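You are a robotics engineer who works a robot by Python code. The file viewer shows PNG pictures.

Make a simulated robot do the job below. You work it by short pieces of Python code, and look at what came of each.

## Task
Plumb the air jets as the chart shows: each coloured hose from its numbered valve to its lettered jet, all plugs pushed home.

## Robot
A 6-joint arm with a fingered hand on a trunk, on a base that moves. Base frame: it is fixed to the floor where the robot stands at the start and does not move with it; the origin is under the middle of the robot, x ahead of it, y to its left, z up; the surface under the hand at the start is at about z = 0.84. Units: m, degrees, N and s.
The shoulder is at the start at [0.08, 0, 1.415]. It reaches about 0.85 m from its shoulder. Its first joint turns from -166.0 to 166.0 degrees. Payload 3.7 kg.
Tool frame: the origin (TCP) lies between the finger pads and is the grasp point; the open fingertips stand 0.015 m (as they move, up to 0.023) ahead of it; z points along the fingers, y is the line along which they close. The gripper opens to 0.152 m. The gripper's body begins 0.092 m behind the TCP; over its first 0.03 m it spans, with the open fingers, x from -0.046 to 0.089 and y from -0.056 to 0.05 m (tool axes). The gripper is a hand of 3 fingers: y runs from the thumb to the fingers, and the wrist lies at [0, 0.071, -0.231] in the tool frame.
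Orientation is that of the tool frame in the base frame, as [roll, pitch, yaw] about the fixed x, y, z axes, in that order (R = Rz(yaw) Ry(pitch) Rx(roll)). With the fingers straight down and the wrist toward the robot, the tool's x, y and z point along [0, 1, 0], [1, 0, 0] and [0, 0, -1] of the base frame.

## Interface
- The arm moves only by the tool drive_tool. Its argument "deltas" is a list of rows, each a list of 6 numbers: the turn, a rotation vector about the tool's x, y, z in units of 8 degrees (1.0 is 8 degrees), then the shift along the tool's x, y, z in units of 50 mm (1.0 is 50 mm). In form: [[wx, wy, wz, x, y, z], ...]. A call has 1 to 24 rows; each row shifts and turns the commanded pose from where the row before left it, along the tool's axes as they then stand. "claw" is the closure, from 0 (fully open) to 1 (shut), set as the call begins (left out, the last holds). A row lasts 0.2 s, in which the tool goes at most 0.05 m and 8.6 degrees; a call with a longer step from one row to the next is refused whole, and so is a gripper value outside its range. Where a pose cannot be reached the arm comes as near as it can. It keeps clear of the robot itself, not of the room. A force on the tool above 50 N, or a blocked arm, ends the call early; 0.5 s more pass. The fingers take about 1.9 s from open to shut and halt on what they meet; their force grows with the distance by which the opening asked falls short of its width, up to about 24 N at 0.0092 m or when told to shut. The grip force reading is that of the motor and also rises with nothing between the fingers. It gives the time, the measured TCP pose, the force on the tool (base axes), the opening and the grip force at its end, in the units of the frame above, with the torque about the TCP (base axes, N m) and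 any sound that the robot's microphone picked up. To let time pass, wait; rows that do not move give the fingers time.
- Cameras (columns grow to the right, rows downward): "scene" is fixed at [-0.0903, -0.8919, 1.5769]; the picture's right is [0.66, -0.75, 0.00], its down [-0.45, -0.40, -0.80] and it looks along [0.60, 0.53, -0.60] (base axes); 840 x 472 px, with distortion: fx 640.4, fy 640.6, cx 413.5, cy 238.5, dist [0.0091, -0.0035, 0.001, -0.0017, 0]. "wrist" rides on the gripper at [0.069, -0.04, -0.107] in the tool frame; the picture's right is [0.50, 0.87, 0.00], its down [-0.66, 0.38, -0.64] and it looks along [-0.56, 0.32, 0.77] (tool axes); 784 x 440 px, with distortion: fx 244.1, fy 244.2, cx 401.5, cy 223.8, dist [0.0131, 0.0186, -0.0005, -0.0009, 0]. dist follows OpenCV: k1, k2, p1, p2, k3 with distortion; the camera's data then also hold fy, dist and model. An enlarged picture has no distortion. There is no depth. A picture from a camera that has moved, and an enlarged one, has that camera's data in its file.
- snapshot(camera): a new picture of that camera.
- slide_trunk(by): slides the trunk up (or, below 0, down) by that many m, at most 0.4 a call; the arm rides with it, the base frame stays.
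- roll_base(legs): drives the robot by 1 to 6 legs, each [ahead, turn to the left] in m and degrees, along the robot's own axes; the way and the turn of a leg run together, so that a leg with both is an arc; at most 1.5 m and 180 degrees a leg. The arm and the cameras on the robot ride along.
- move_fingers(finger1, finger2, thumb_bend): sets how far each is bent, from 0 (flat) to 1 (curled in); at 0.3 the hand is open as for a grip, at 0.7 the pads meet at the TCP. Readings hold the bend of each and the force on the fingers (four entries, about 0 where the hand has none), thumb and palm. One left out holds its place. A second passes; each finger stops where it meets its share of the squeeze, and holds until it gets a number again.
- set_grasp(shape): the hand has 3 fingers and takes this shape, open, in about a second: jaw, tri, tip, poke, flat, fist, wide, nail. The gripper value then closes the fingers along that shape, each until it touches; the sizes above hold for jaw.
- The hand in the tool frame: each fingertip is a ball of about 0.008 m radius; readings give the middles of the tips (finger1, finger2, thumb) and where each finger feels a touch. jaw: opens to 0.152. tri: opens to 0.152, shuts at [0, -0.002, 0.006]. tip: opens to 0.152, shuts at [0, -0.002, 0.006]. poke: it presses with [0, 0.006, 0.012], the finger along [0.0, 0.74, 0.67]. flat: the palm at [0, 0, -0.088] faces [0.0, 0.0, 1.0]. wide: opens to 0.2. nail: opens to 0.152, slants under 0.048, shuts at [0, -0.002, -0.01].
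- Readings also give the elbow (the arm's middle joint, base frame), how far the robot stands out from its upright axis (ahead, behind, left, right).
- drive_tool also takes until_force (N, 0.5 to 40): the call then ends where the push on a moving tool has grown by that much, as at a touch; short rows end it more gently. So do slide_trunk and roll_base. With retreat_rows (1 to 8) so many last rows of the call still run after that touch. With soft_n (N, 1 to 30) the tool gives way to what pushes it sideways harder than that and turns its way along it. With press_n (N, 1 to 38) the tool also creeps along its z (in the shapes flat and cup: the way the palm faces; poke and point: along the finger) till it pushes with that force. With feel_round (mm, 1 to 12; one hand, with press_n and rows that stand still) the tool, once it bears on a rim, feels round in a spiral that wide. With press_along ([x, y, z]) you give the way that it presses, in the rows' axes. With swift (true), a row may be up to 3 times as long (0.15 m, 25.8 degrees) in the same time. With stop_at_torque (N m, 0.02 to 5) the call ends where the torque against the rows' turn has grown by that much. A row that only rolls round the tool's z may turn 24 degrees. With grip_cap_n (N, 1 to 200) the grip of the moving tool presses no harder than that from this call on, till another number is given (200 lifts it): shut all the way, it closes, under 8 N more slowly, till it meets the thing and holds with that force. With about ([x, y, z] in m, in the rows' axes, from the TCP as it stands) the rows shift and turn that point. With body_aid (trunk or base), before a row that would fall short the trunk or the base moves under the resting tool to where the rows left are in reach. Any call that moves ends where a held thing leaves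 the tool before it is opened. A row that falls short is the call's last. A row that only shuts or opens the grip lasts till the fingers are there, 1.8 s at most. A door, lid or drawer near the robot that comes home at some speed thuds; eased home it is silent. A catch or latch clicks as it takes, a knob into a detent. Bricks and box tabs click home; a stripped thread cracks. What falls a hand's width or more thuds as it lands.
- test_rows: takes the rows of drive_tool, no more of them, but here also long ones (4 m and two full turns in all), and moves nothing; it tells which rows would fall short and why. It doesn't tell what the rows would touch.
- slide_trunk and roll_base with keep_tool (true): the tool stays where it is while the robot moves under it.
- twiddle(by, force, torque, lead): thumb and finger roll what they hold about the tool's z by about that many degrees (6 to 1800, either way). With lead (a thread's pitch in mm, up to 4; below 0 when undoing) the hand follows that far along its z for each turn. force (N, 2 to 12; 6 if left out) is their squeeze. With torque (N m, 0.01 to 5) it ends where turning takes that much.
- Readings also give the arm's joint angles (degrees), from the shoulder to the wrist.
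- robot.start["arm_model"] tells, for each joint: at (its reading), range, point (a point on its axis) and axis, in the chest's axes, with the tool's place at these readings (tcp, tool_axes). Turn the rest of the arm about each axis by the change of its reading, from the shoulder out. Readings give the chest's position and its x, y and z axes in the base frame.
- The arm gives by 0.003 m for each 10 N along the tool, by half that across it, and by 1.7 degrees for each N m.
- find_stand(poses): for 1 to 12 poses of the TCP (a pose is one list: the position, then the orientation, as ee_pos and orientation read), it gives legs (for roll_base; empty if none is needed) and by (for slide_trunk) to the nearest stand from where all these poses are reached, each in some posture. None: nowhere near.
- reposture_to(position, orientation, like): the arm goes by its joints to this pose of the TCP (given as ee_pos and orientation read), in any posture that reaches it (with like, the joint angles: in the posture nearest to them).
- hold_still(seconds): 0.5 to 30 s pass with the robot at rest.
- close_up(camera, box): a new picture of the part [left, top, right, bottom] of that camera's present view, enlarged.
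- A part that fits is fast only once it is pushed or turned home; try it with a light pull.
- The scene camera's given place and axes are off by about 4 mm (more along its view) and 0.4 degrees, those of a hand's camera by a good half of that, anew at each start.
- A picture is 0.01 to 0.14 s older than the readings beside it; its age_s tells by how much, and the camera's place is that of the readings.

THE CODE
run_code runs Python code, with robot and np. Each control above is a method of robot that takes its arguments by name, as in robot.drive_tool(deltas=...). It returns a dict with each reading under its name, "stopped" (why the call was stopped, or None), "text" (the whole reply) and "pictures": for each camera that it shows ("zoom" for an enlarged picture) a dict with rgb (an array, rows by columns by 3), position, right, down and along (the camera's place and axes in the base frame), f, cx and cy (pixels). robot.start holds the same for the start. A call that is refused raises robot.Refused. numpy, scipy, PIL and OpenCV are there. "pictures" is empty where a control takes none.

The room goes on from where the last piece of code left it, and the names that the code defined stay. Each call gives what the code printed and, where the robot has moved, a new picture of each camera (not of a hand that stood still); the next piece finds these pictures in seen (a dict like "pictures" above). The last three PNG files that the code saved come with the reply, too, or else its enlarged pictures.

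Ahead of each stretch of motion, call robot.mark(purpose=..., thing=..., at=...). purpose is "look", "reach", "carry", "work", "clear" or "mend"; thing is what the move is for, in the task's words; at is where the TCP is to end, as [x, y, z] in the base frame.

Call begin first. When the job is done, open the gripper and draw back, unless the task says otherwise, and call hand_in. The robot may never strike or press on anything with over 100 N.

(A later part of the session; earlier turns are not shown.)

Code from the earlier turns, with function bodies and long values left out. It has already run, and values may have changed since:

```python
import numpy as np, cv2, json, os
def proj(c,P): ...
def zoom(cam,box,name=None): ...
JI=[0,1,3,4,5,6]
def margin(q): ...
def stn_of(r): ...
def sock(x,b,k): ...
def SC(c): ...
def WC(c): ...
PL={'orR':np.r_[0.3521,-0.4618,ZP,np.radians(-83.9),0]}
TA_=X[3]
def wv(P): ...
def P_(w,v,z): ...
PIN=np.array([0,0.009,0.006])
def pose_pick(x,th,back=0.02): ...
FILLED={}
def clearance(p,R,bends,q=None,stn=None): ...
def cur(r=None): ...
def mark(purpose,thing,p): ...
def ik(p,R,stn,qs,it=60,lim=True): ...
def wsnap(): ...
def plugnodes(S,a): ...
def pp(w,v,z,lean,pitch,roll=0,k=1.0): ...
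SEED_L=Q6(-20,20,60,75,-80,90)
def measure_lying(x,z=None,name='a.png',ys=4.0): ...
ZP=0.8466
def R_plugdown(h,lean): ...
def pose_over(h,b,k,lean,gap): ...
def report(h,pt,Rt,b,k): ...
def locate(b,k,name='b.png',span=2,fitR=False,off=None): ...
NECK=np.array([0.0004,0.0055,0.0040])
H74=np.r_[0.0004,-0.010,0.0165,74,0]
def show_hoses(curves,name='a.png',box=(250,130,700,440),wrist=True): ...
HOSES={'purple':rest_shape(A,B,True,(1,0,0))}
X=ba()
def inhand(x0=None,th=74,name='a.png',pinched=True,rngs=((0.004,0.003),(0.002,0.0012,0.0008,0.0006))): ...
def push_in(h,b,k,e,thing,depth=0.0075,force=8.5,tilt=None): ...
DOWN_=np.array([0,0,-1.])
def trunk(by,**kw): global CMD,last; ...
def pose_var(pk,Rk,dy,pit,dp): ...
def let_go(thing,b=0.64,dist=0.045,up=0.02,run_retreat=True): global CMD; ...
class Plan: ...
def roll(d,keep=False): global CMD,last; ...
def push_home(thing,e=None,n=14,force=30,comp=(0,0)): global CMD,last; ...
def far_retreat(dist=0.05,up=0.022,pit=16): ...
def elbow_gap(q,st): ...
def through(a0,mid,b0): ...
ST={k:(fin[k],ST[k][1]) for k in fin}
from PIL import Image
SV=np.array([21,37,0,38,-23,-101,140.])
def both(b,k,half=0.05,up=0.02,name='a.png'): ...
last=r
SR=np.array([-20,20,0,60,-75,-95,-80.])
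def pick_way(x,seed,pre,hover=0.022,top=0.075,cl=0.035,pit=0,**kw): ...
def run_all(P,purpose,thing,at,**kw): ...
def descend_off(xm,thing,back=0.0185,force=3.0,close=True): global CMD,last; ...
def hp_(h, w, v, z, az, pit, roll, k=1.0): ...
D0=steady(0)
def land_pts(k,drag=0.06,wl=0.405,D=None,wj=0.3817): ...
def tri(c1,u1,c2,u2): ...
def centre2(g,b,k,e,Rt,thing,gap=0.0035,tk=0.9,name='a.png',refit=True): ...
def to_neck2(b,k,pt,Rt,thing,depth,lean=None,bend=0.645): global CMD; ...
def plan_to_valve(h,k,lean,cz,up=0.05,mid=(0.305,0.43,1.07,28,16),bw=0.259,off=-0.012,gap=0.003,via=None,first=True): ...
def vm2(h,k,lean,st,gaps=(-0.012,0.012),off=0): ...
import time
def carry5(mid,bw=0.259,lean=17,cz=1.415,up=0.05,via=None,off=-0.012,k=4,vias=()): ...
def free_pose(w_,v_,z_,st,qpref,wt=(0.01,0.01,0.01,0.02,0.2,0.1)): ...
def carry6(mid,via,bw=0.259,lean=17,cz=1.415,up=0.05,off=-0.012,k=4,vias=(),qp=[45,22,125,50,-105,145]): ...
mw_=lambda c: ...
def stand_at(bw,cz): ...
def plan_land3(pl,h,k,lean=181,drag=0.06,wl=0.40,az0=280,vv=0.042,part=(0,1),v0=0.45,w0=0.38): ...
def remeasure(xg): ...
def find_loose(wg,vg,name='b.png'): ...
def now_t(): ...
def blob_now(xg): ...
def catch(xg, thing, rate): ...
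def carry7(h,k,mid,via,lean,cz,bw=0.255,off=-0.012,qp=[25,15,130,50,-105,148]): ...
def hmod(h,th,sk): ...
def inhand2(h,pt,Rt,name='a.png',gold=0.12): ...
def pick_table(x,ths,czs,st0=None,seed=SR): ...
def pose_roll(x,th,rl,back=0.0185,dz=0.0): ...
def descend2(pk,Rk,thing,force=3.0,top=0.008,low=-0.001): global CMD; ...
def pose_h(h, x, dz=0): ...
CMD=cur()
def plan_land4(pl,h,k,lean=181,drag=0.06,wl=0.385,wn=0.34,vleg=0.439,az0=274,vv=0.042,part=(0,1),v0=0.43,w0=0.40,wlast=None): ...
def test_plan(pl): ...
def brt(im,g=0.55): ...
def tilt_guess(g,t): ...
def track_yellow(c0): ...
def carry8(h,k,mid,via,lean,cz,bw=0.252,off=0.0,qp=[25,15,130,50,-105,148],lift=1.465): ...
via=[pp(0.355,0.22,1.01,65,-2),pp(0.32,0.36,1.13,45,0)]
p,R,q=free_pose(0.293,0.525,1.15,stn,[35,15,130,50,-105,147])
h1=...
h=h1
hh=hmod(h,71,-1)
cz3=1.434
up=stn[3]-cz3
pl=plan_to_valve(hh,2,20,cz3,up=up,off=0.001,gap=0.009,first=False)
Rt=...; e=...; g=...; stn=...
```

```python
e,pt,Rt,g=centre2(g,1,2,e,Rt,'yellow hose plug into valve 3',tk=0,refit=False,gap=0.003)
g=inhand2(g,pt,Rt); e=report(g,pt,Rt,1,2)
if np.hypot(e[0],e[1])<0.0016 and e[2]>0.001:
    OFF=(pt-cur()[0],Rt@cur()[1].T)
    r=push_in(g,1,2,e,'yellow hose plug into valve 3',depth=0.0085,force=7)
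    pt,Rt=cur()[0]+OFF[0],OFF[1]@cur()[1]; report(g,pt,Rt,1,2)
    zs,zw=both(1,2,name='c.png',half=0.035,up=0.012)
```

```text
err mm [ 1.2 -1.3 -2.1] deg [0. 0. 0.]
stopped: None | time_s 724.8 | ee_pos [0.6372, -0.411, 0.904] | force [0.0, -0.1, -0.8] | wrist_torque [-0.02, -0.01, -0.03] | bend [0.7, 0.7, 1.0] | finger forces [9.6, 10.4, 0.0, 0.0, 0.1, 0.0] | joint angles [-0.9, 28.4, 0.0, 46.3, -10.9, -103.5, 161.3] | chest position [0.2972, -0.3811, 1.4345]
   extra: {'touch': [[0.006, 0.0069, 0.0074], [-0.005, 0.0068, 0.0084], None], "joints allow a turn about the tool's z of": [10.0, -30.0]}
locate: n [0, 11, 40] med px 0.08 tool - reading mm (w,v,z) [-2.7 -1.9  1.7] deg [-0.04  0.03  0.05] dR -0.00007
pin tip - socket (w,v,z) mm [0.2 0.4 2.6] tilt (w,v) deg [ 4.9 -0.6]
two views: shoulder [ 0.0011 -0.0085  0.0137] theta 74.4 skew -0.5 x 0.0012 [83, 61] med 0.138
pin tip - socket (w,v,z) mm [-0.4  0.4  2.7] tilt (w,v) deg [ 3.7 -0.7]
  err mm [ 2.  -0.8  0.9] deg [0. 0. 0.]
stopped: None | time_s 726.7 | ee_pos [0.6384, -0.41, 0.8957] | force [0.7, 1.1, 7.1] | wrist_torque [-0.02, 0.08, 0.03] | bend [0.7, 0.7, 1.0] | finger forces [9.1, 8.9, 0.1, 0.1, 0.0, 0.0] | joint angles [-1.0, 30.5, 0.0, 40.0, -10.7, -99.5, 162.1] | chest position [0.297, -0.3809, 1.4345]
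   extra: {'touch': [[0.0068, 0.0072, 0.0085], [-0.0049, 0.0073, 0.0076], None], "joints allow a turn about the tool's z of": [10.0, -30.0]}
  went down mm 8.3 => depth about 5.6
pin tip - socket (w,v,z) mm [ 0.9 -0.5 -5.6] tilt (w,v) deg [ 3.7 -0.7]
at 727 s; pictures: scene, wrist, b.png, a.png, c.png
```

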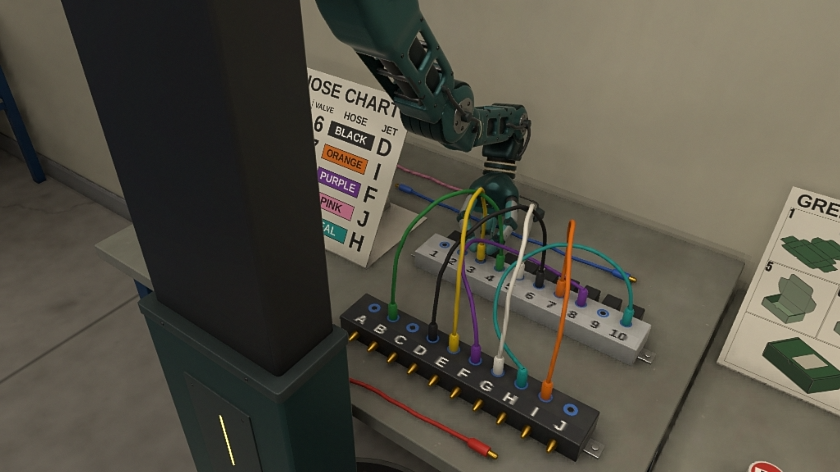

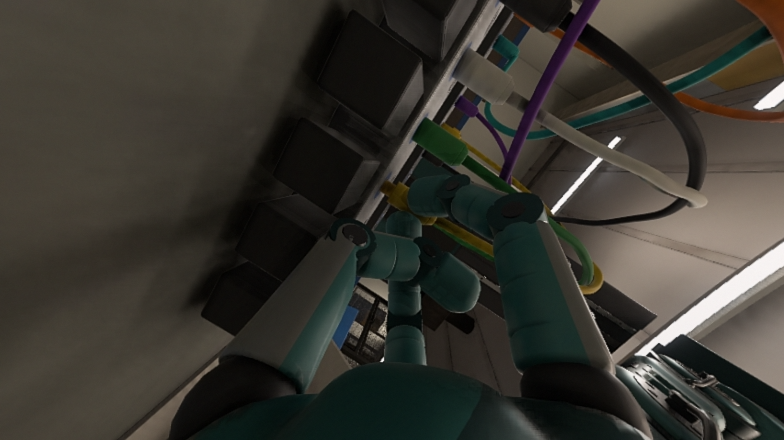

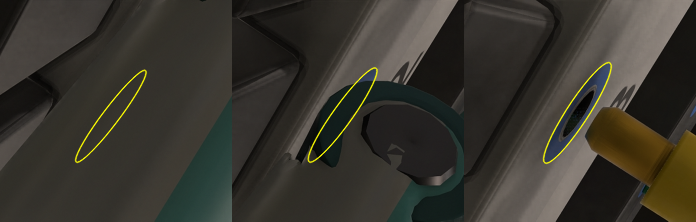

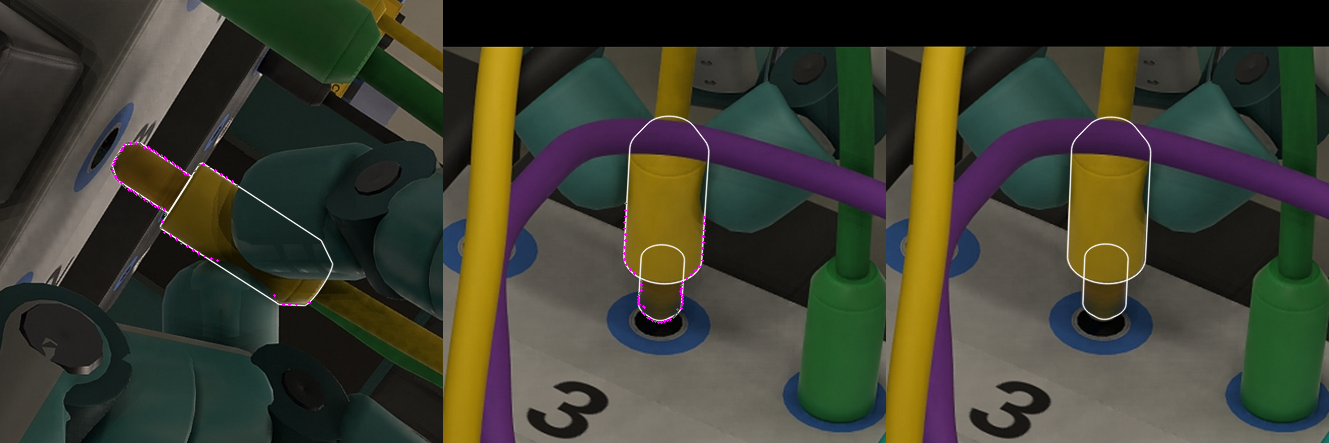

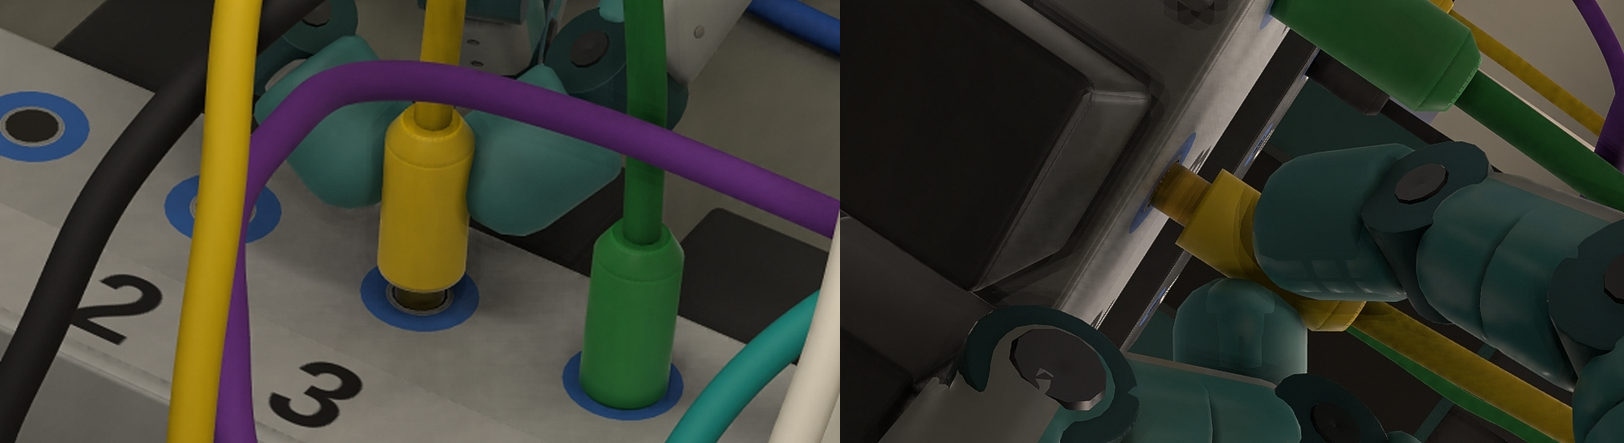

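```python
e=to_neck2(1,2,pt,Rt,'yellow hose plug in valve 3',0.006,lean=20)
zs,zw=both(1,2,half=0.035,up=0.025,name='c.png')
if np.hypot(e[0],e[1])<0.0035 and 0.040<e[2]<0.046:
    r=push_home('yellow hose plug in valve 3',e,n=15,force=28)
    zs,zw=both(1,2,half=0.04)
```

```text
err mm [ 1.5 -0.9 -2.2] deg [-0.   0.   0.1]
stopped: None | time_s 727.5 | ee_pos [0.6379, -0.4101, 0.8956] | force [0.6, -0.1, -3.0] | wrist_torque [0.01, -0.04, 0.02] | bend [0.7, 0.7, 1.0] | finger forces [11.3, 10.6, 0.1, 0.0, 0.0, 0.0] | joint angles [-0.9, 29.8, 0.0, 41.8, -10.7, -100.3, 161.8] | chest position [0.2977, -0.3802, 1.4343]
   extra: {'touch': [[0.006, 0.0074, 0.0089], [-0.0057, 0.0064, 0.0091], None], "joints allow a turn about the tool's z of": [10.0, -30.0]}
stopped: None | time_s 728.7 | ee_pos [0.6383, -0.4103, 0.8967] | force [-0.2, 0.1, 0.8] | bend [0.64, 0.64, 1.0] | finger forces [0.0, 0.0, 0.0, 0.1, 0.1, 0.1]
   extra: {'mean force': [0.19, 0.16, -1.02]}
  shift (w,v,z) mm [-3.8  2.5 18. ] turn 3.4
  err mm [-1.2 -1.5  0.2] deg [-0.17  0.08 -0.04]
stopped: None | time_s 729.5 | ee_pos [0.6333, -0.4147, 0.9146] | force [-0.3, -0.3, 0.1] | wrist_torque [-0.02, -0.02, -0.02] | bend [0.64, 0.64, 0.99] | finger forces [0.1, 0.1, 0.0, 0.0, 0.0, 0.1] | joint angles [-0.6, 30.0, 0.0, 43.1, -11.3, -105.2, 160.6] | chest position [0.2972, -0.3804, 1.4344]
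   extra: {"joints allow a turn about the tool's z of": [10.0, -30.0]}
locate: n [4, 33, 33] med px 0.08 tool - reading mm (w,v,z) [-2.3 -2.1  1. ] deg [-0.03 -0.1  -0.17] dR -0.00007
NECK - socket mm [-1.   1.2 42.3]
stopped: None | time_s 730.7 | ee_pos [0.6333, -0.4146, 0.9148] | force [-0.5, 0.3, 1.0] | bend [0.71, 0.7, 1.0] | finger forces [0.9, 0.4, 0.0, 0.0, 0.0, 0.0]
   extra: {'mean force': [-0.35, -0.06, 1.31], 'touch': [[0.0043, -0.001, 0.0043], [-0.0049, -0.001, 0.0044], None]}
  err mm [ 0.6  0.  17. ] deg [-0.3   0.13  0.06]
stopped: stopped in row 13: the force on the tool changed by as much as was asked; the commanded pose now lies on the row's line, as far along as the tool got | time_s 733.7 | ee_pos [0.636, -0.4119, 0.9024] | force [0.9, -0.3, 4.5] | wrist_torque [-0.05, 0.07, 0.0] | bend [0.7, 0.7, 1.0] | finger forces [9.1, 8.2, 0.0, 0.1, 0.0, 0.0] | joint angles [-0.9, 33.5, 0.0, 33.3, -11.1, -99.4, 162.1] | chest position [0.2962, -0.3801, 1.4335]
   extra: {'touch': [[0.0054, 0.003, 0.0053], [-0.0054, 0.003, 0.0044], None], "joints allow a turn about the tool's z of": [10.0, -20.0], 'heard': 'snap', 'stopped in row 13': "the force on the tool changed by as much as was asked; the commanded pose now lies on the row's line, as far along as the tool got"}
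SOUND: ['heard: snap']
at 734 s; pictures: scene, wrist, b.png, c.png, a.png
```

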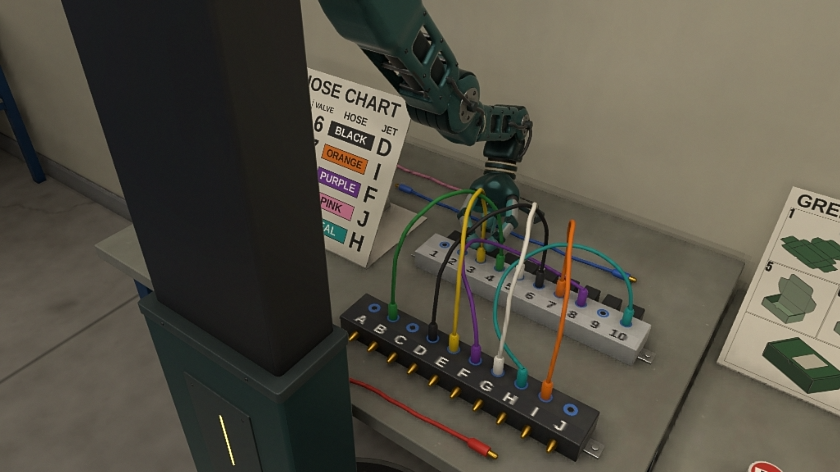

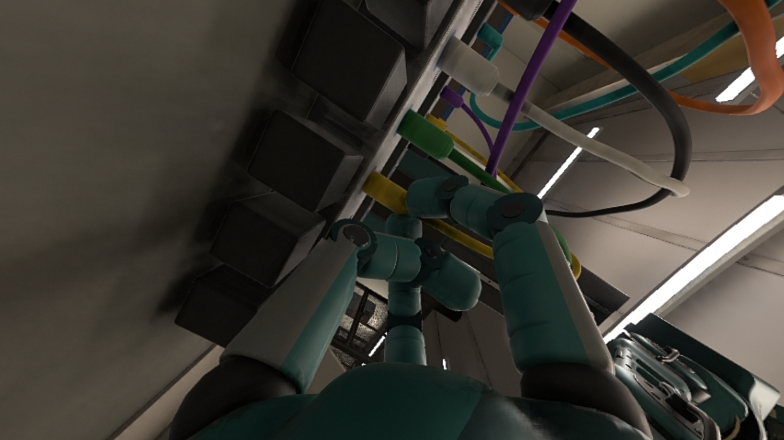

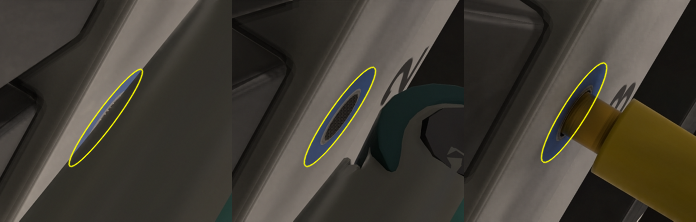

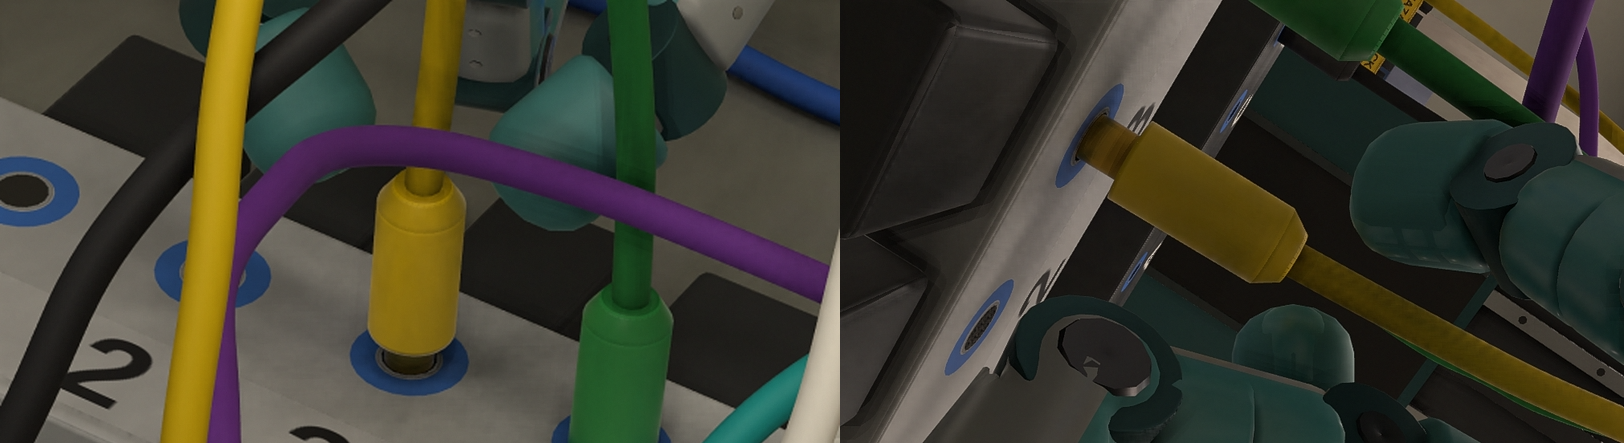

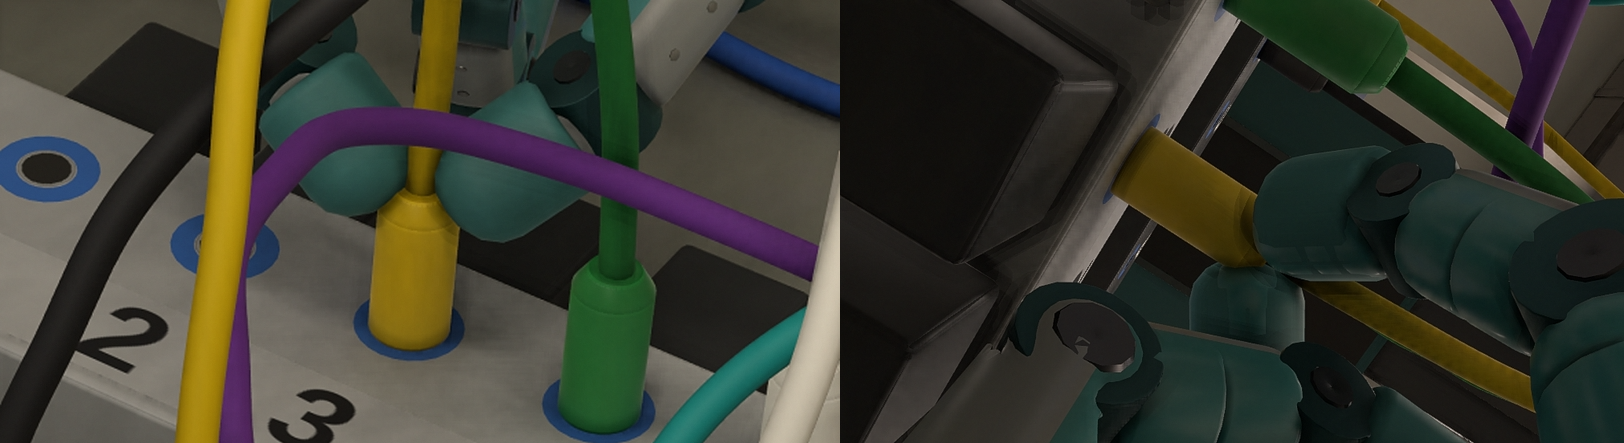

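```python
let_go('yellow hose plug in valve 3',run_retreat=False); FILLED[(1,2)]='yellow'
a0=plugnodes(wv(sock(X,0,4)),DOWN_); b0=plugnodes(wv(sock(X,1,2)),DOWN_)[::-1]
Qy=through(a0,np.array([[0.386,0.547,0.97],[0.42,0.532,1.046],[0.48,0.51,1.076],[0.54,0.49,1.046],[0.576,0.478,0.97]]),b0)
HOSES['yellow']=Qy; ST['yellow']=(Qy,(1,1)); stn=stn_of(last)
x=PL['blR']; pk_,Rk_=pose_pick(x,74,0.0185); pick_table(x,(74,),(1.434,1.45,1.465))
pl=pick_way(x,SR,far_retreat(),zmin=0.92); print(pl.ok); pl.show(H74,3)
show_hoses([(HOSES[n],(255,0,0)) for n in ('yellow',)],name='b.png')
```

```text
stopped: None | time_s 735.0 | ee_pos [0.6348, -0.4127, 0.9008] | force [-0.3, 0.7, 0.0] | bend [0.64, 0.64, 1.0] | finger forces [0.1, 0.0, 0.0, 0.1, 0.0, 0.1]
   extra: {'mean force': [0.18, -0.13, 1.29]}
len 0.442
74 1.434 46 [19, 22, 59, -57, -69, -94] {'h_green': (-0.003, 'fore'), 'h_yellow': (-0.006, 'fore')}
74 1.45 48 [19, 24, 54, -58, -67, -90] {'h_green': (0.009, 'fore'), 'h_yellow': (0.006, 'fore')}
74 1.465 45 [19, 25, 47, -60, -64, -85] {'h_green': (0.023, 'fore'), 'h_yellow': (0.019, 'fore')}
rows 36 ikerr 0.0000 margin 8 (14, [3, 29, 52, -27, -107, 61]) max dq 10 end [19, 21, 66, -55, -72, -99] {'table': (0.0226, 'f1.tip', 35), 'coils': (0.0119, 'f3.0', 0), 'plug4': (0.0111, 'f1.tip', 0), 'plug3': (0.0027, 'f2.tip', 0), 'h_green': (-0.0066, 'upper', 33), 'h_yellow': (-0.0031, 'fore', 35)}
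True
0.0 [0.577 0.481 0.887] [-0.    0.01 -1.  ] 20 [ -1  34  32 -11 -99 162]
0.6 [0.622 0.467 0.904] [ 0.2  -0.09 -0.98] 22 [  -1   28   57   -7 -105  158]
1.2 [0.644 0.499 0.907] [ 0.1  -0.22 -0.97] 38 [  -2   29   57   -9 -105  138]
1.8 [0.666 0.543 0.906] [-0.13 -0.29 -0.95] 56 [  -1   29   55  -14 -106  113]
2.4 [0.693 0.584 0.906] [-0.38 -0.26 -0.89] 72 [   0   29   53  -20 -107   88]
3.0 [0.722 0.617 0.905] [-0.62 -0.14 -0.77] 87 [   3   29   52  -27 -107   61]
3.6 [0.75  0.641 0.906] [-0.79  0.06 -0.61] 99 [   5   30   52  -36 -107   34]
4.2 [0.771 0.657 0.907] [-0.86  0.3  -0.41] 108 [   7   31   52  -44 -105    7]
4.8 [0.784 0.667 0.908] [-0.81  0.55 -0.22] 114 [   9   31   53  -52 -101  -20]
5.4 [0.783 0.674 0.91 ] [-0.64  0.77 -0.07] 115 [ 12  30  56 -57 -96 -47]
6.0 [0.767 0.683 0.913] [-0.38  0.93  0.01] 108 [ 15  28  64 -58 -89 -75]
6.6 [0.733 0.694 0.914] [-0.06  1.    0.01] 93 [  19   22   76  -54  -80 -103]
7.2 [0.726 0.696 0.865] [-0.  1. -0.] 90 [ 19  21  66 -55 -72 -99]
at 735 s; pictures: scene, wrist, b.png
```

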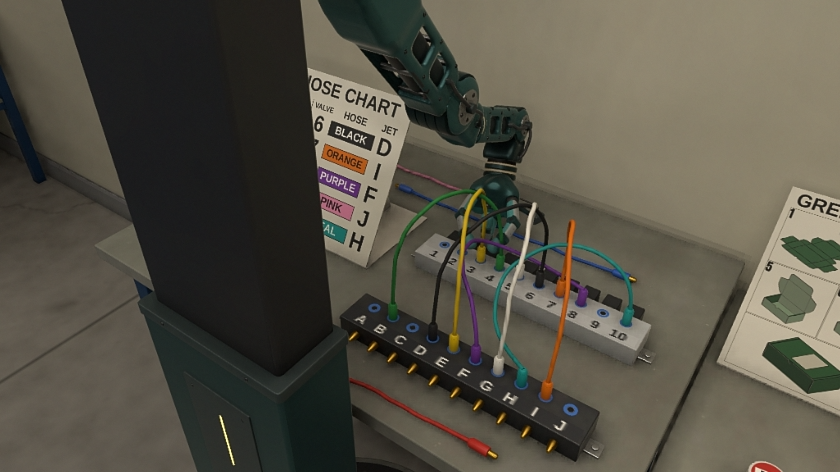

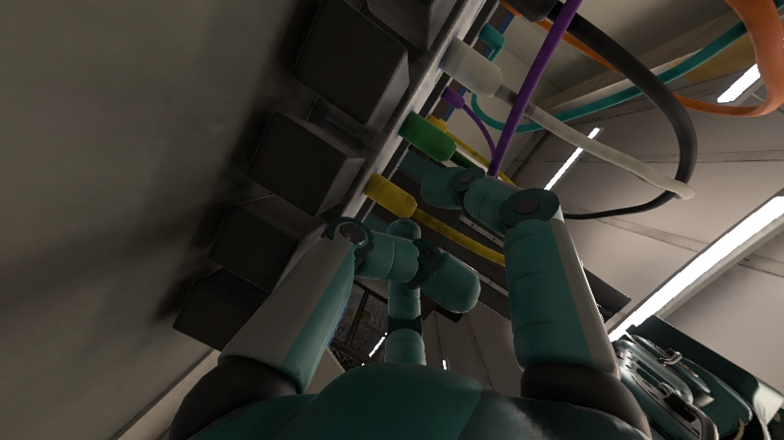

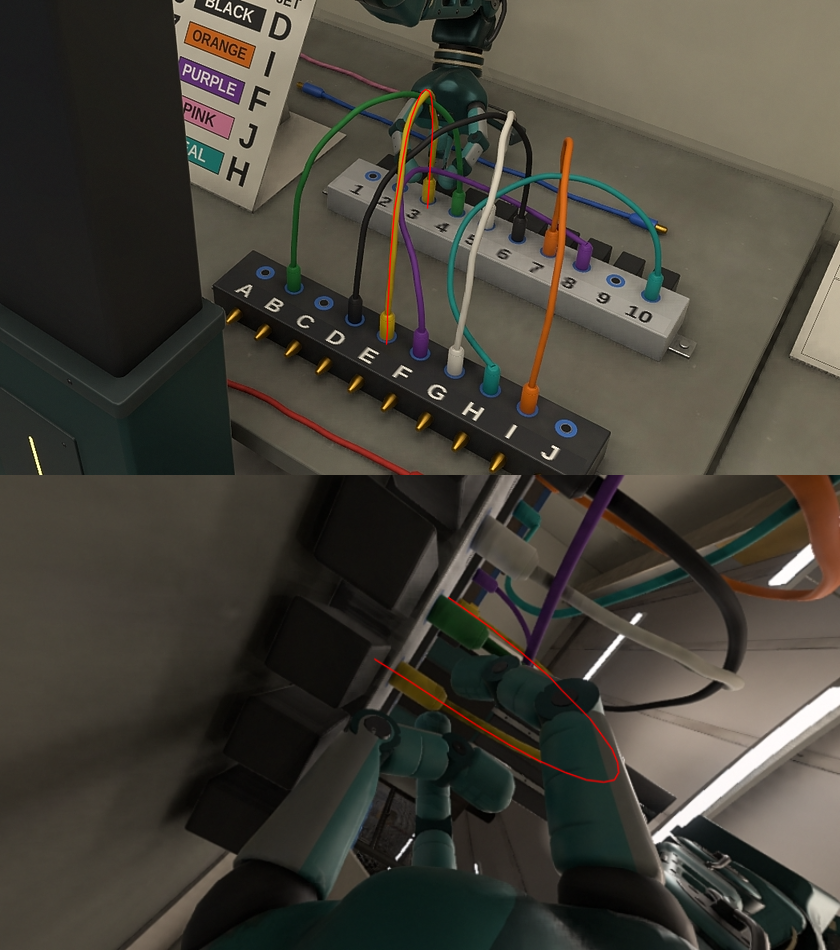

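```python
pl=Plan([.64,.64,1]); pl.trunk(1.47); p,R=pl.pose[:2]
hz=-R[:,2].copy(); hz[2]=0; hz/=np.linalg.norm(hz); pre=[pose_var(p,R,0,-3,hz*0.016)+(0.6,),pose_var(p,R,0,-12,hz*0.05)]
pl.way(pose_var(pk_,Rk_,0,0,np.array([0,0,0.06])),SR,pre=pre,post=[(pk_+[0,0,0.022],Rk_,0.55)],cl=0.03,v=0.048,w=8.2,zmin=0.915); print(pl.ok); pl.show(H74,3)
```

```text
ride {'valves': (0.024, 'f3.0'), 'coils': (0.006, 'f3.0'), 'plug4': (0.006, 'f1.tip'), 'plug3': (0.001, 'f2.tip'), 'h_purple': (0.021, 'f1.tip'), 'h_green': (0.006, 'f1.tip'), 'h_yellow': (0.003, 'f2.tip')} 
rows 34 ikerr 0.0000 margin 8 (14, [0, 20, 59, -30, -107, 55]) max dq 10 end [19, 23, 54, -58, -67, -90] {'table': (0.0226, 'f1.tip', 33), 'h_green': (0.0189, 'f1.tip', 0), 'h_yellow': (0.0092, 'f2.tip', 0)}
True
0.0 [0.577 0.481 0.887] [-0.    0.01 -1.  ] 20 [ -1  34  32 -11 -99 162]
0.6 [0.577 0.481 0.91 ] [-0.    0.01 -1.  ] 20 [ -1  34  32 -11 -99 162]
1.4 [0.577 0.481 0.923] [-0.    0.01 -1.  ] 20 [ -1  34  32 -11 -99 162]
2.0 [0.627 0.47  0.922] [ 0.15 -0.11 -0.98] 24 [ -2  33  42  -8 -98 156]
2.6 [0.634 0.503 0.92 ] [-0.02 -0.24 -0.97] 42 [  -3   31   44  -10 -100  134]
3.2 [0.646 0.541 0.917] [-0.26 -0.28 -0.92] 60 [  -3   28   48  -15 -103  109]
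3.8 [0.664 0.576 0.913] [-0.5  -0.21 -0.84] 77 [  -2   24   54  -22 -106   83]
4.4 [0.686 0.605 0.91 ] [-0.7  -0.05 -0.71] 92 [   0   20   59  -30 -107   55]
5.0 [0.71  0.626 0.907] [-0.81  0.17 -0.56] 105 [   3   18   63  -39 -105   26]
5.6 [0.732 0.643 0.904] [-0.82  0.42 -0.38] 116 [   7   18   65  -46 -101   -2]
6.2 [0.746 0.658 0.902] [-0.71  0.67 -0.22] 123 [ 11  20  65 -52 -94 -29]
6.8 [0.75  0.673 0.902] [-0.5   0.86 -0.09] 124 [ 15  21  64 -55 -86 -56]
7.4 [0.74  0.688 0.903] [-0.21  0.98 -0.01] 111 [ 18  22  65 -56 -78 -82]
8.0 [0.726 0.696 0.879] [-0.  1.  0.] 90 [ 19  22  59 -57 -69 -94]
at 735 s; pictures: none, as the robot has not moved
```

```python
mark('clear','yellow hose plug in valve 3',cur()[0]+[0,0,0.036])
trunk(1.47-stn_of(last)[3]); stn=stn_of(last); p,R=CMD
pl=Plan([.64,.64,1]); hz=-R[:,2].copy(); hz[2]=0; hz/=np.linalg.norm(hz); pre=[pose_var(p,R,0,-3,hz*0.016)+(0.6,),pose_var(p,R,0,-12,hz*0.05)]
pl.way(pose_var(pk_,Rk_,0,0,np.array([0,0,0.06])),SR,pre=pre,post=[(pk_+[0,0,0.022],Rk_,0.55)],cl=0.03,v=0.048,w=8.2,zmin=0.915)
if pl.ok:
    run_all(pl.steps[0][1],'reach','blue hose plug',pk_)
    xm=measure_lying(x)
```

```text
stopped: None | time_s 736.1 | ee_pos [0.6337, -0.4137, 0.9384] | force [0.1, -0.5, 0.1] | joint angles [-0.8, 32.8, 0.0, 34.4, -11.1, -99.7, 161.9] | chest position [0.2985, -0.3798, 1.4686]
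rows 34 ikerr 0.0000 margin 8 (14, [2, 23, 51, -33, -107, 56]) max dq 10 end [20, 23, 56, -58, -67, -91] {'table': (0.0226, 'f1.tip', 33), 'h_green': (0.0176, 'f1.tip', 0), 'h_yellow': (0.0082, 'f2.tip', 0)}
  err mm [ 2.1  1.9 -3.4] deg [ 0.22 -0.18 -0.05]
stopped: None | time_s 743.8 | ee_pos [0.7948, -0.6013, 0.8749] | force [0.5, 1.1, -0.2] | wrist_torque [-0.05, 0.02, 0.03] | bend [0.64, 0.64, 1.0] | finger forces [0.0, 0.0, 0.0, 0.0, 0.1, 0.0] | joint angles [19.3, 23.3, 0.0, 54.1, -57.9, -66.7, -90.0] | chest position [0.297, -0.3815, 1.4689]
   extra: {"joints allow a turn about the tool's z of": [40.0, -60.0]}
plug [0.7239 0.6938 0.8465] yaw -89.9 shift mm [-2.6 -1.1  0.4] [93] 0.050
at 744 s; pictures: scene, wrist, a.png
```

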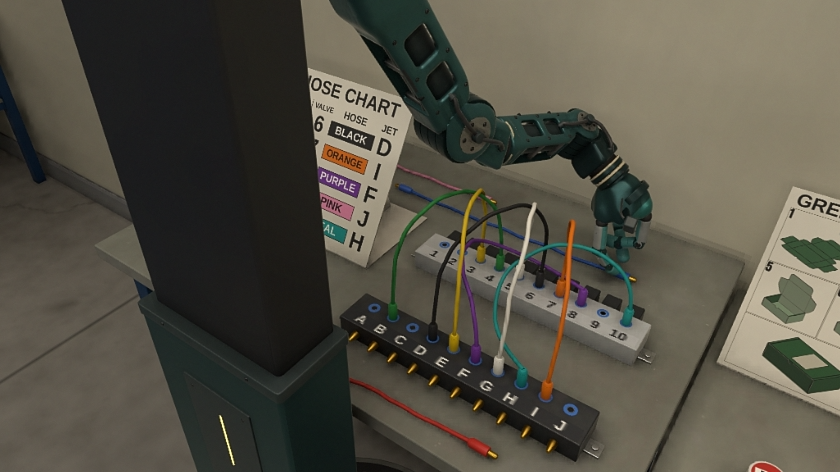

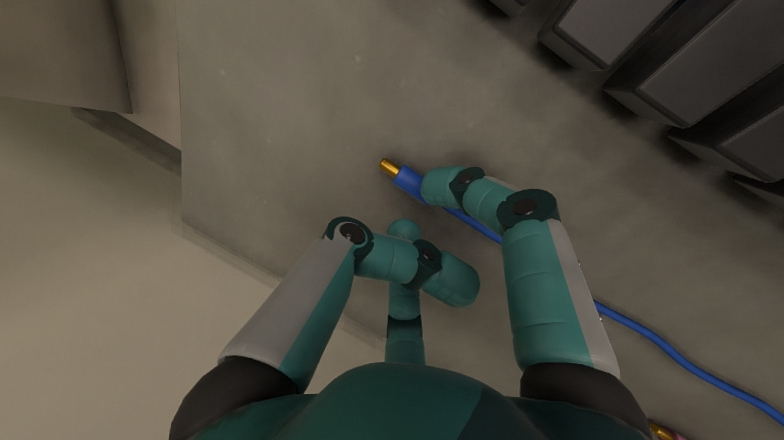

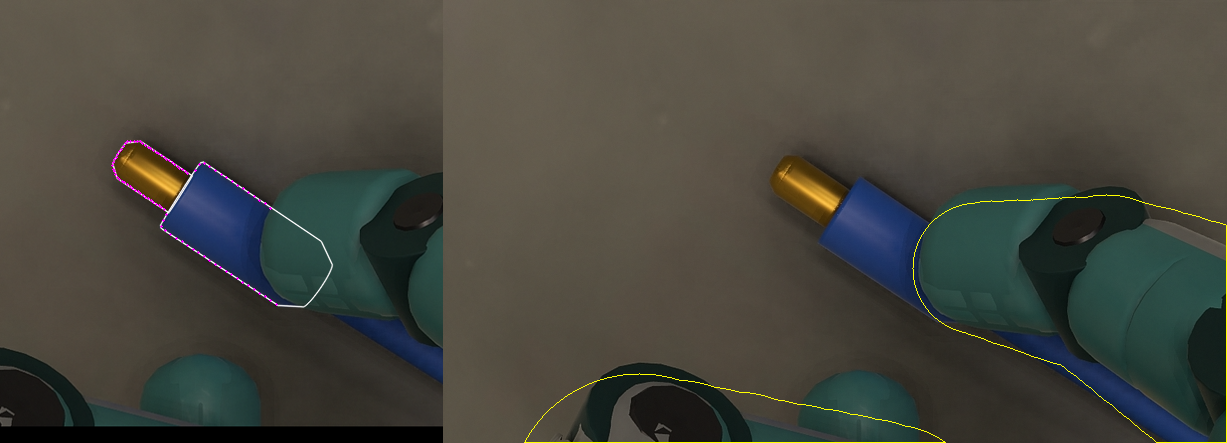

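```python
descend_off(xm,'blue hose plug')
h=inhand(H74)
```

```text
delta mm [ -3.6   2.5 -18.8]
  err mm [0.4 2.3 3.5] deg [ 0.23 -0.28  0.05]
stopped: None | time_s 746.8 | ee_pos [0.7898, -0.6038, 0.8601] | force [0.2, 0.2, 0.2] | wrist_torque [0.03, -0.02, -0.01] | bend [0.64, 0.64, 0.99] | finger forces [0.1, 0.0, 0.0, 0.0, 0.0, 0.1] | joint angles [19.7, 24.2, 0.0, 49.0, -59.6, -64.1, -86.2] | chest position [0.2971, -0.3814, 1.4688]
   extra: {"joints allow a turn about the tool's z of": [30.0, -60.0], 'a touch in row 9; it went on from row 11': ''}
  above pick height mm 3.9 lateral [-0.7 -1.1]
stopped: None | time_s 748.0 | ee_pos [0.7896, -0.6036, 0.86] | force [-0.6, -0.1, -0.8] | bend [0.69, 0.69, 1.0] | finger forces [10.7, 10.8, 0.0, 0.0, 0.0, 0.1] | fingertips [[0.0112, 0.0053, 0.0049], [-0.0109, 0.006, 0.0033], [-0.0003, 0.0281, -0.0428]]
   extra: {'mean force': [0.07, -0.21, -0.04], 'touch': [[0.0058, 0.0089, 0.0093], [-0.0067, 0.0078, 0.0095], None]}
in hand: shoulder [-0.     -0.0094  0.0147] theta 72.7 skew -1.8 pinch back 0.0202 x 0.0006 out 0.0028 [94] med 0.089 tipmid 0.0001
at 748 s; pictures: scene, wrist, a.png
```

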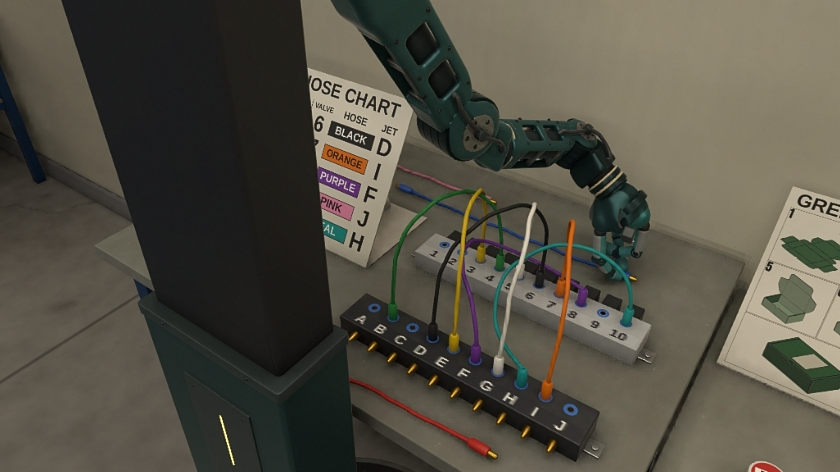

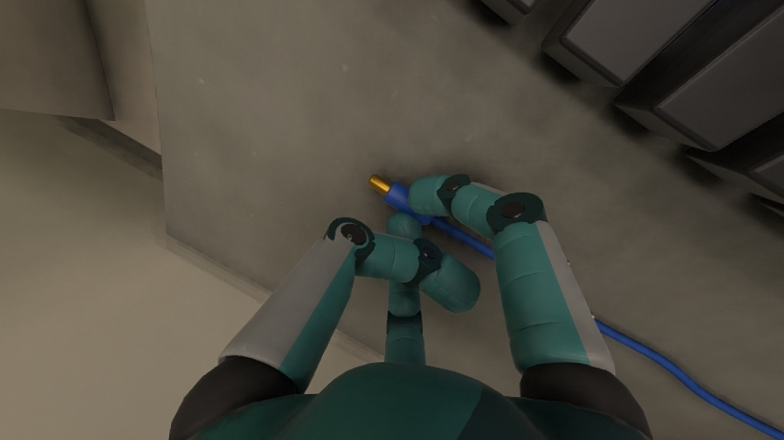

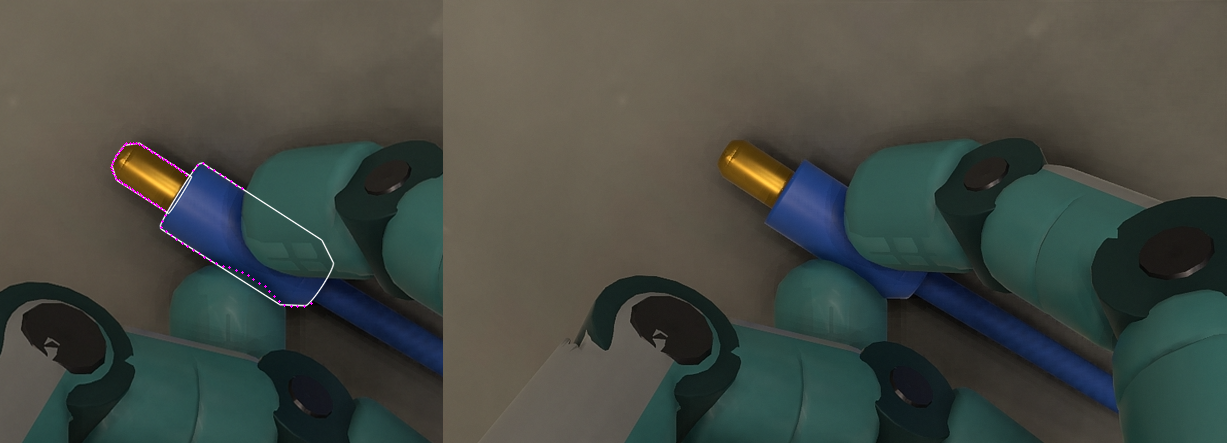

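```python
def plan_land5(pl,h,k,lean=181,drag=0.06,ws=(0.40,0.40,0.392,0.383,0.379,0.378,0.378,0.379,0.38,0.3817),az0=284,vv=0.042,part=(0,1),v0=0.43,w0=0.385):
    ph,Rh=pose_over(h,0,k,lean,0.011); L_=[list(l) for l in land_pts(k,drag,0.4)]; rl=[90,95,95,95,95,93,91,90,90,270-lean]; fa=[1,0.95,0.85,0.7,0.5,0.25,0.08,0,0,0]
    for i,l in enumerate(L_):
        da=(az0-270)*fa[i]; l[3]=270+da; l[0]=ws[i]+min(D0[i],0.12)*np.sin(np.radians(da))*0.7
    if 0 in part: pl.arm([hp_(h,w0,0.5*(v0+L_[0][1]),1.385,279,-40,50),hp_(h,*L_[0],rl[0],k=0.7)],v=vv,w=8,sm=1.0)
    if 1 in part: pl.arm([hp_(h,*L_[i],rl[i],k=(0.6 if i==1 else 0.8 if i==2 else 1.0)) for i in range(1,len(L_))]+[(ph,Rh,0.5)],v=vv,w=8)
    return pl
pl=Plan([.69,.69,1]); p,R=CMD; c=wv(p+R@PIN)
pl.arm([pp(c[0]+0.004,c[1],0.875,270,0,k=0.6),pp(c[0]+0.04,c[1]-0.005,0.97,270,-5),pp(0.785,c[1]-0.04,1.13,272,-22),pp(0.775,0.435,1.385,275,-60)],v=0.042,w=8,show=0.04); pl.roll(-0.118)
plan_land5(pl,h,0); print(pl.ok,min(elbow_gap(f_[3],f_[4]) for f_ in pl.fr))
for cz in (1.41,1.39,1.37):
    xx=np.r_[P_(0.385,0.005,ZP),TA_+np.radians(82),0]; pk2,Rk2=pose_pick(xx,74,0.0185); s_=list(pl.st); s_[3]=cz; q,e_=ik(pk2,Rk2,tuple(s_),SEED_L,lim=False); print(cz,round(margin(q)),np.round(q[JI]),round(e_,4))
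```

```text
rows 17 ikerr 0.0000 margin 21 (11, [-13, 32, 95, -100, -94, -128]) max dq 6 end [-28, 41, 90, -124, -88, -136] {'table': (0.0228, 'f1.tip', 0), 'h_green': (0.0231, 'fore', 0), 'h_yellow': (0.0197, 'fore', 0)}
ride {} 
rows 18 ikerr 0.0000 margin 15 (17, [-65, 43, 66, -110, -100, -34]) max dq 9 end [-65, 43, 66, -110, -100, -34] {}
rows 21 ikerr 0.0000 margin 5 (9, [-53, 8, 107, -77, -110, -3]) max dq 10 end [0, -13, 94, 3, -48, -1] {'plugB': (0.0144, 'f2.tip', 20), 'h_green': (0.0064, 'f2.1', 20)}
True 0.09030749943201027
1.41 35 [-33.  38.  37.  58. -48. 100.] 0.0
1.39 44 [-33.  35.  46.  53. -52. 108.] 0.0
1.37 51 [-33.  34.  53.  50. -55. 113.] 0.0
at 748 s; pictures: none, as the robot has not moved
```

```python
run_all(pl.steps[0][1],'carry','blue hose plug to jet A',sock(X,0,0)+[0,0,0.03])
time.sleep(2.0)
cs=SC(zoom('scene',(430,110,590,230))); cw=WC(wsnap())
Image.fromarray(np.vstack([cs['rgb'],cv2.resize(cw['rgb'],(840,471))])).save('a.png')
```

```text
err mm [ 3.5 -1.7  0.5] deg [0.04 0.31 0.  ]
stopped: None | time_s 751.9 | ee_pos [0.8184, -0.3512, 1.3957] | force [0.2, -0.6, -1.2] | wrist_torque [-0.01, 0.02, -0.02] | bend [0.69, 0.69, 1.0] | finger forces [11.1, 11.9, 0.0, 0.0, 0.0, 0.0] | joint angles [-27.6, 41.4, 0.0, 90.1, -123.5, -87.9, -136.3] | chest position [0.2972, -0.3815, 1.4688]
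   extra: {'touch': [[0.0049, 0.0079, 0.0096], [-0.0069, 0.0081, 0.0101], None], "joints allow a turn about the tool's z of": [40.0, -30.0]}
at 754 s; pictures: scene, wrist, a.png
```

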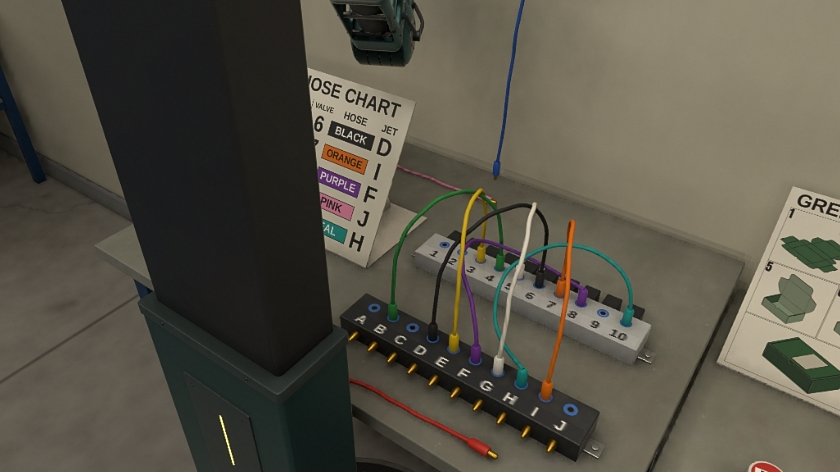

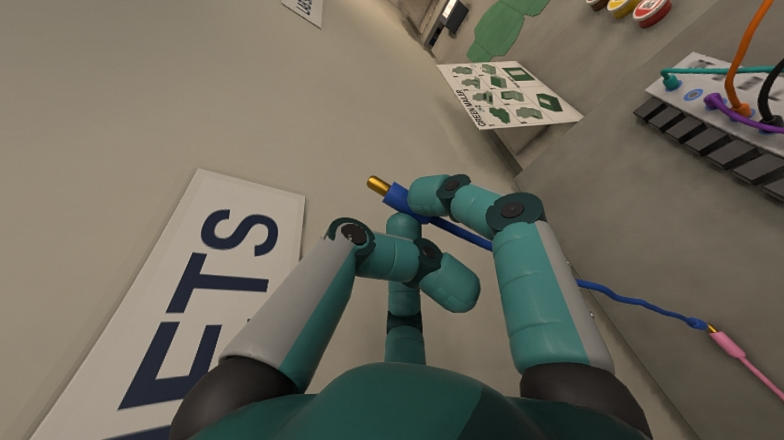

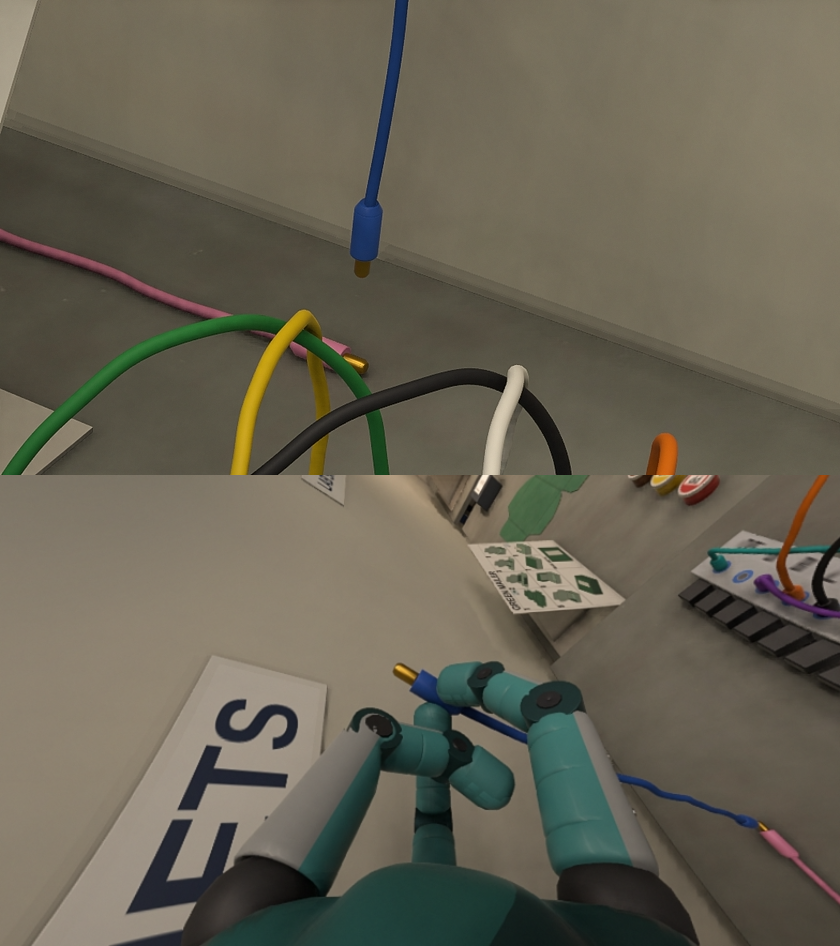

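```python
tp,d=tri(cs,np.array([362,276.]),cw,np.array([756/840*784,(824-475)/471*440])); print(tp,d)
if 0.35<tp[1]<0.42 and tp[2]>0.885:
    w0_=wv(np.array([*stn_of(last)[:2],0]))[0]
    mark('carry','blue hose plug to jet A',sock(X,0,0)+[0,0,0.03])
    roll((-0.122-w0_)*1.0); stn=stn_of(last)
    pl=Plan([.69,.69,1]); plan_land5(pl,h,0); print(pl.ok,min(elbow_gap(f_[3],f_[4]) for f_ in pl.fr)); t=test_plan(pl); print(t)
    if pl.ok and t.startswith('every'):
        run_all(pl.steps[0][1],'carry','blue hose plug to jet A',sock(X,0,0)+[0,0,0.03])
        time.sleep(3.6)
        z=SC(zoom('scene',(110,100,270,260))); im=z['rgb'].copy()
        for v_ in (-0.14,-0.12,-0.10,-0.08,-0.06):
            u=proj(z,np.array([P_(0.40,v_,0.88)]))[0]; cv2.circle(im,tuple(np.round(u).astype(int)),3,(255,0,0),1)
        Image.fromarray(im).save('a.png')
```

```text
[0.7846 0.3851 0.903 ] 0.0034908172444440082
stopped: None | time_s 756.8 | ee_pos [0.4411, -0.3905, 1.3969] | force [0.2, 0.5, -0.7] | finger forces [11.3, 11.8, 0.0, 0.1, 0.0, 0.1] | robot x, y, heading [-0.0802, -0.4159, 5.3] | chest position [-0.0795, -0.4154, 1.4696]
   extra: {'touch': [[0.0055, 0.0077, 0.0093], [-0.006, 0.008, 0.0097], None]}
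  base w,v [-0.1217  0.405 ] heading 5.2
rows 18 ikerr 0.0000 margin 15 (17, [-65, 43, 66, -110, -100, -33]) max dq 9 end [-65, 43, 66, -110, -100, -33] {}
rows 21 ikerr 0.0000 margin 6 (9, [-53, 8, 107, -76, -109, -3]) max dq 10 end [0, -12, 93, 3, -48, -2] {'plugB': (0.0144, 'f2.tip', 20), 'h_green': (0.0064, 'f2.1', 20)}
True 0.09365293551553681
every row is in reach
fingertips at the last pose, as now bent (base frame): [[0.416, -0.352, 0.92], [0.417, -0.373, 0.919], [0.379, -0.367, 0.954]]
  err mm [1.4 0.4 0.9] deg [-0.06  0.16 -0.07]
stopped: None | time_s 761.1 | ee_pos [0.4073, 0.0253, 1.3417] | force [-0.8, -0.3, 1.0] | wrist_torque [-0.05, 0.06, -0.05] | bend [0.69, 0.69, 1.0] | finger forces [12.6, 12.8, 0.0, 0.0, 0.1, 0.0] | joint angles [-65.1, 43.2, 0.0, 66.5, -109.9, -99.8, -33.6] | chest position [-0.0774, -0.4162, 1.4691]
   extra: {'touch': [[0.0052, 0.0077, 0.0089], [-0.0063, 0.008, 0.0099], None], "joints allow a turn about the tool's z of": [220.0, -110.0]}
at 765 s; pictures: scene, wrist, a.png
```

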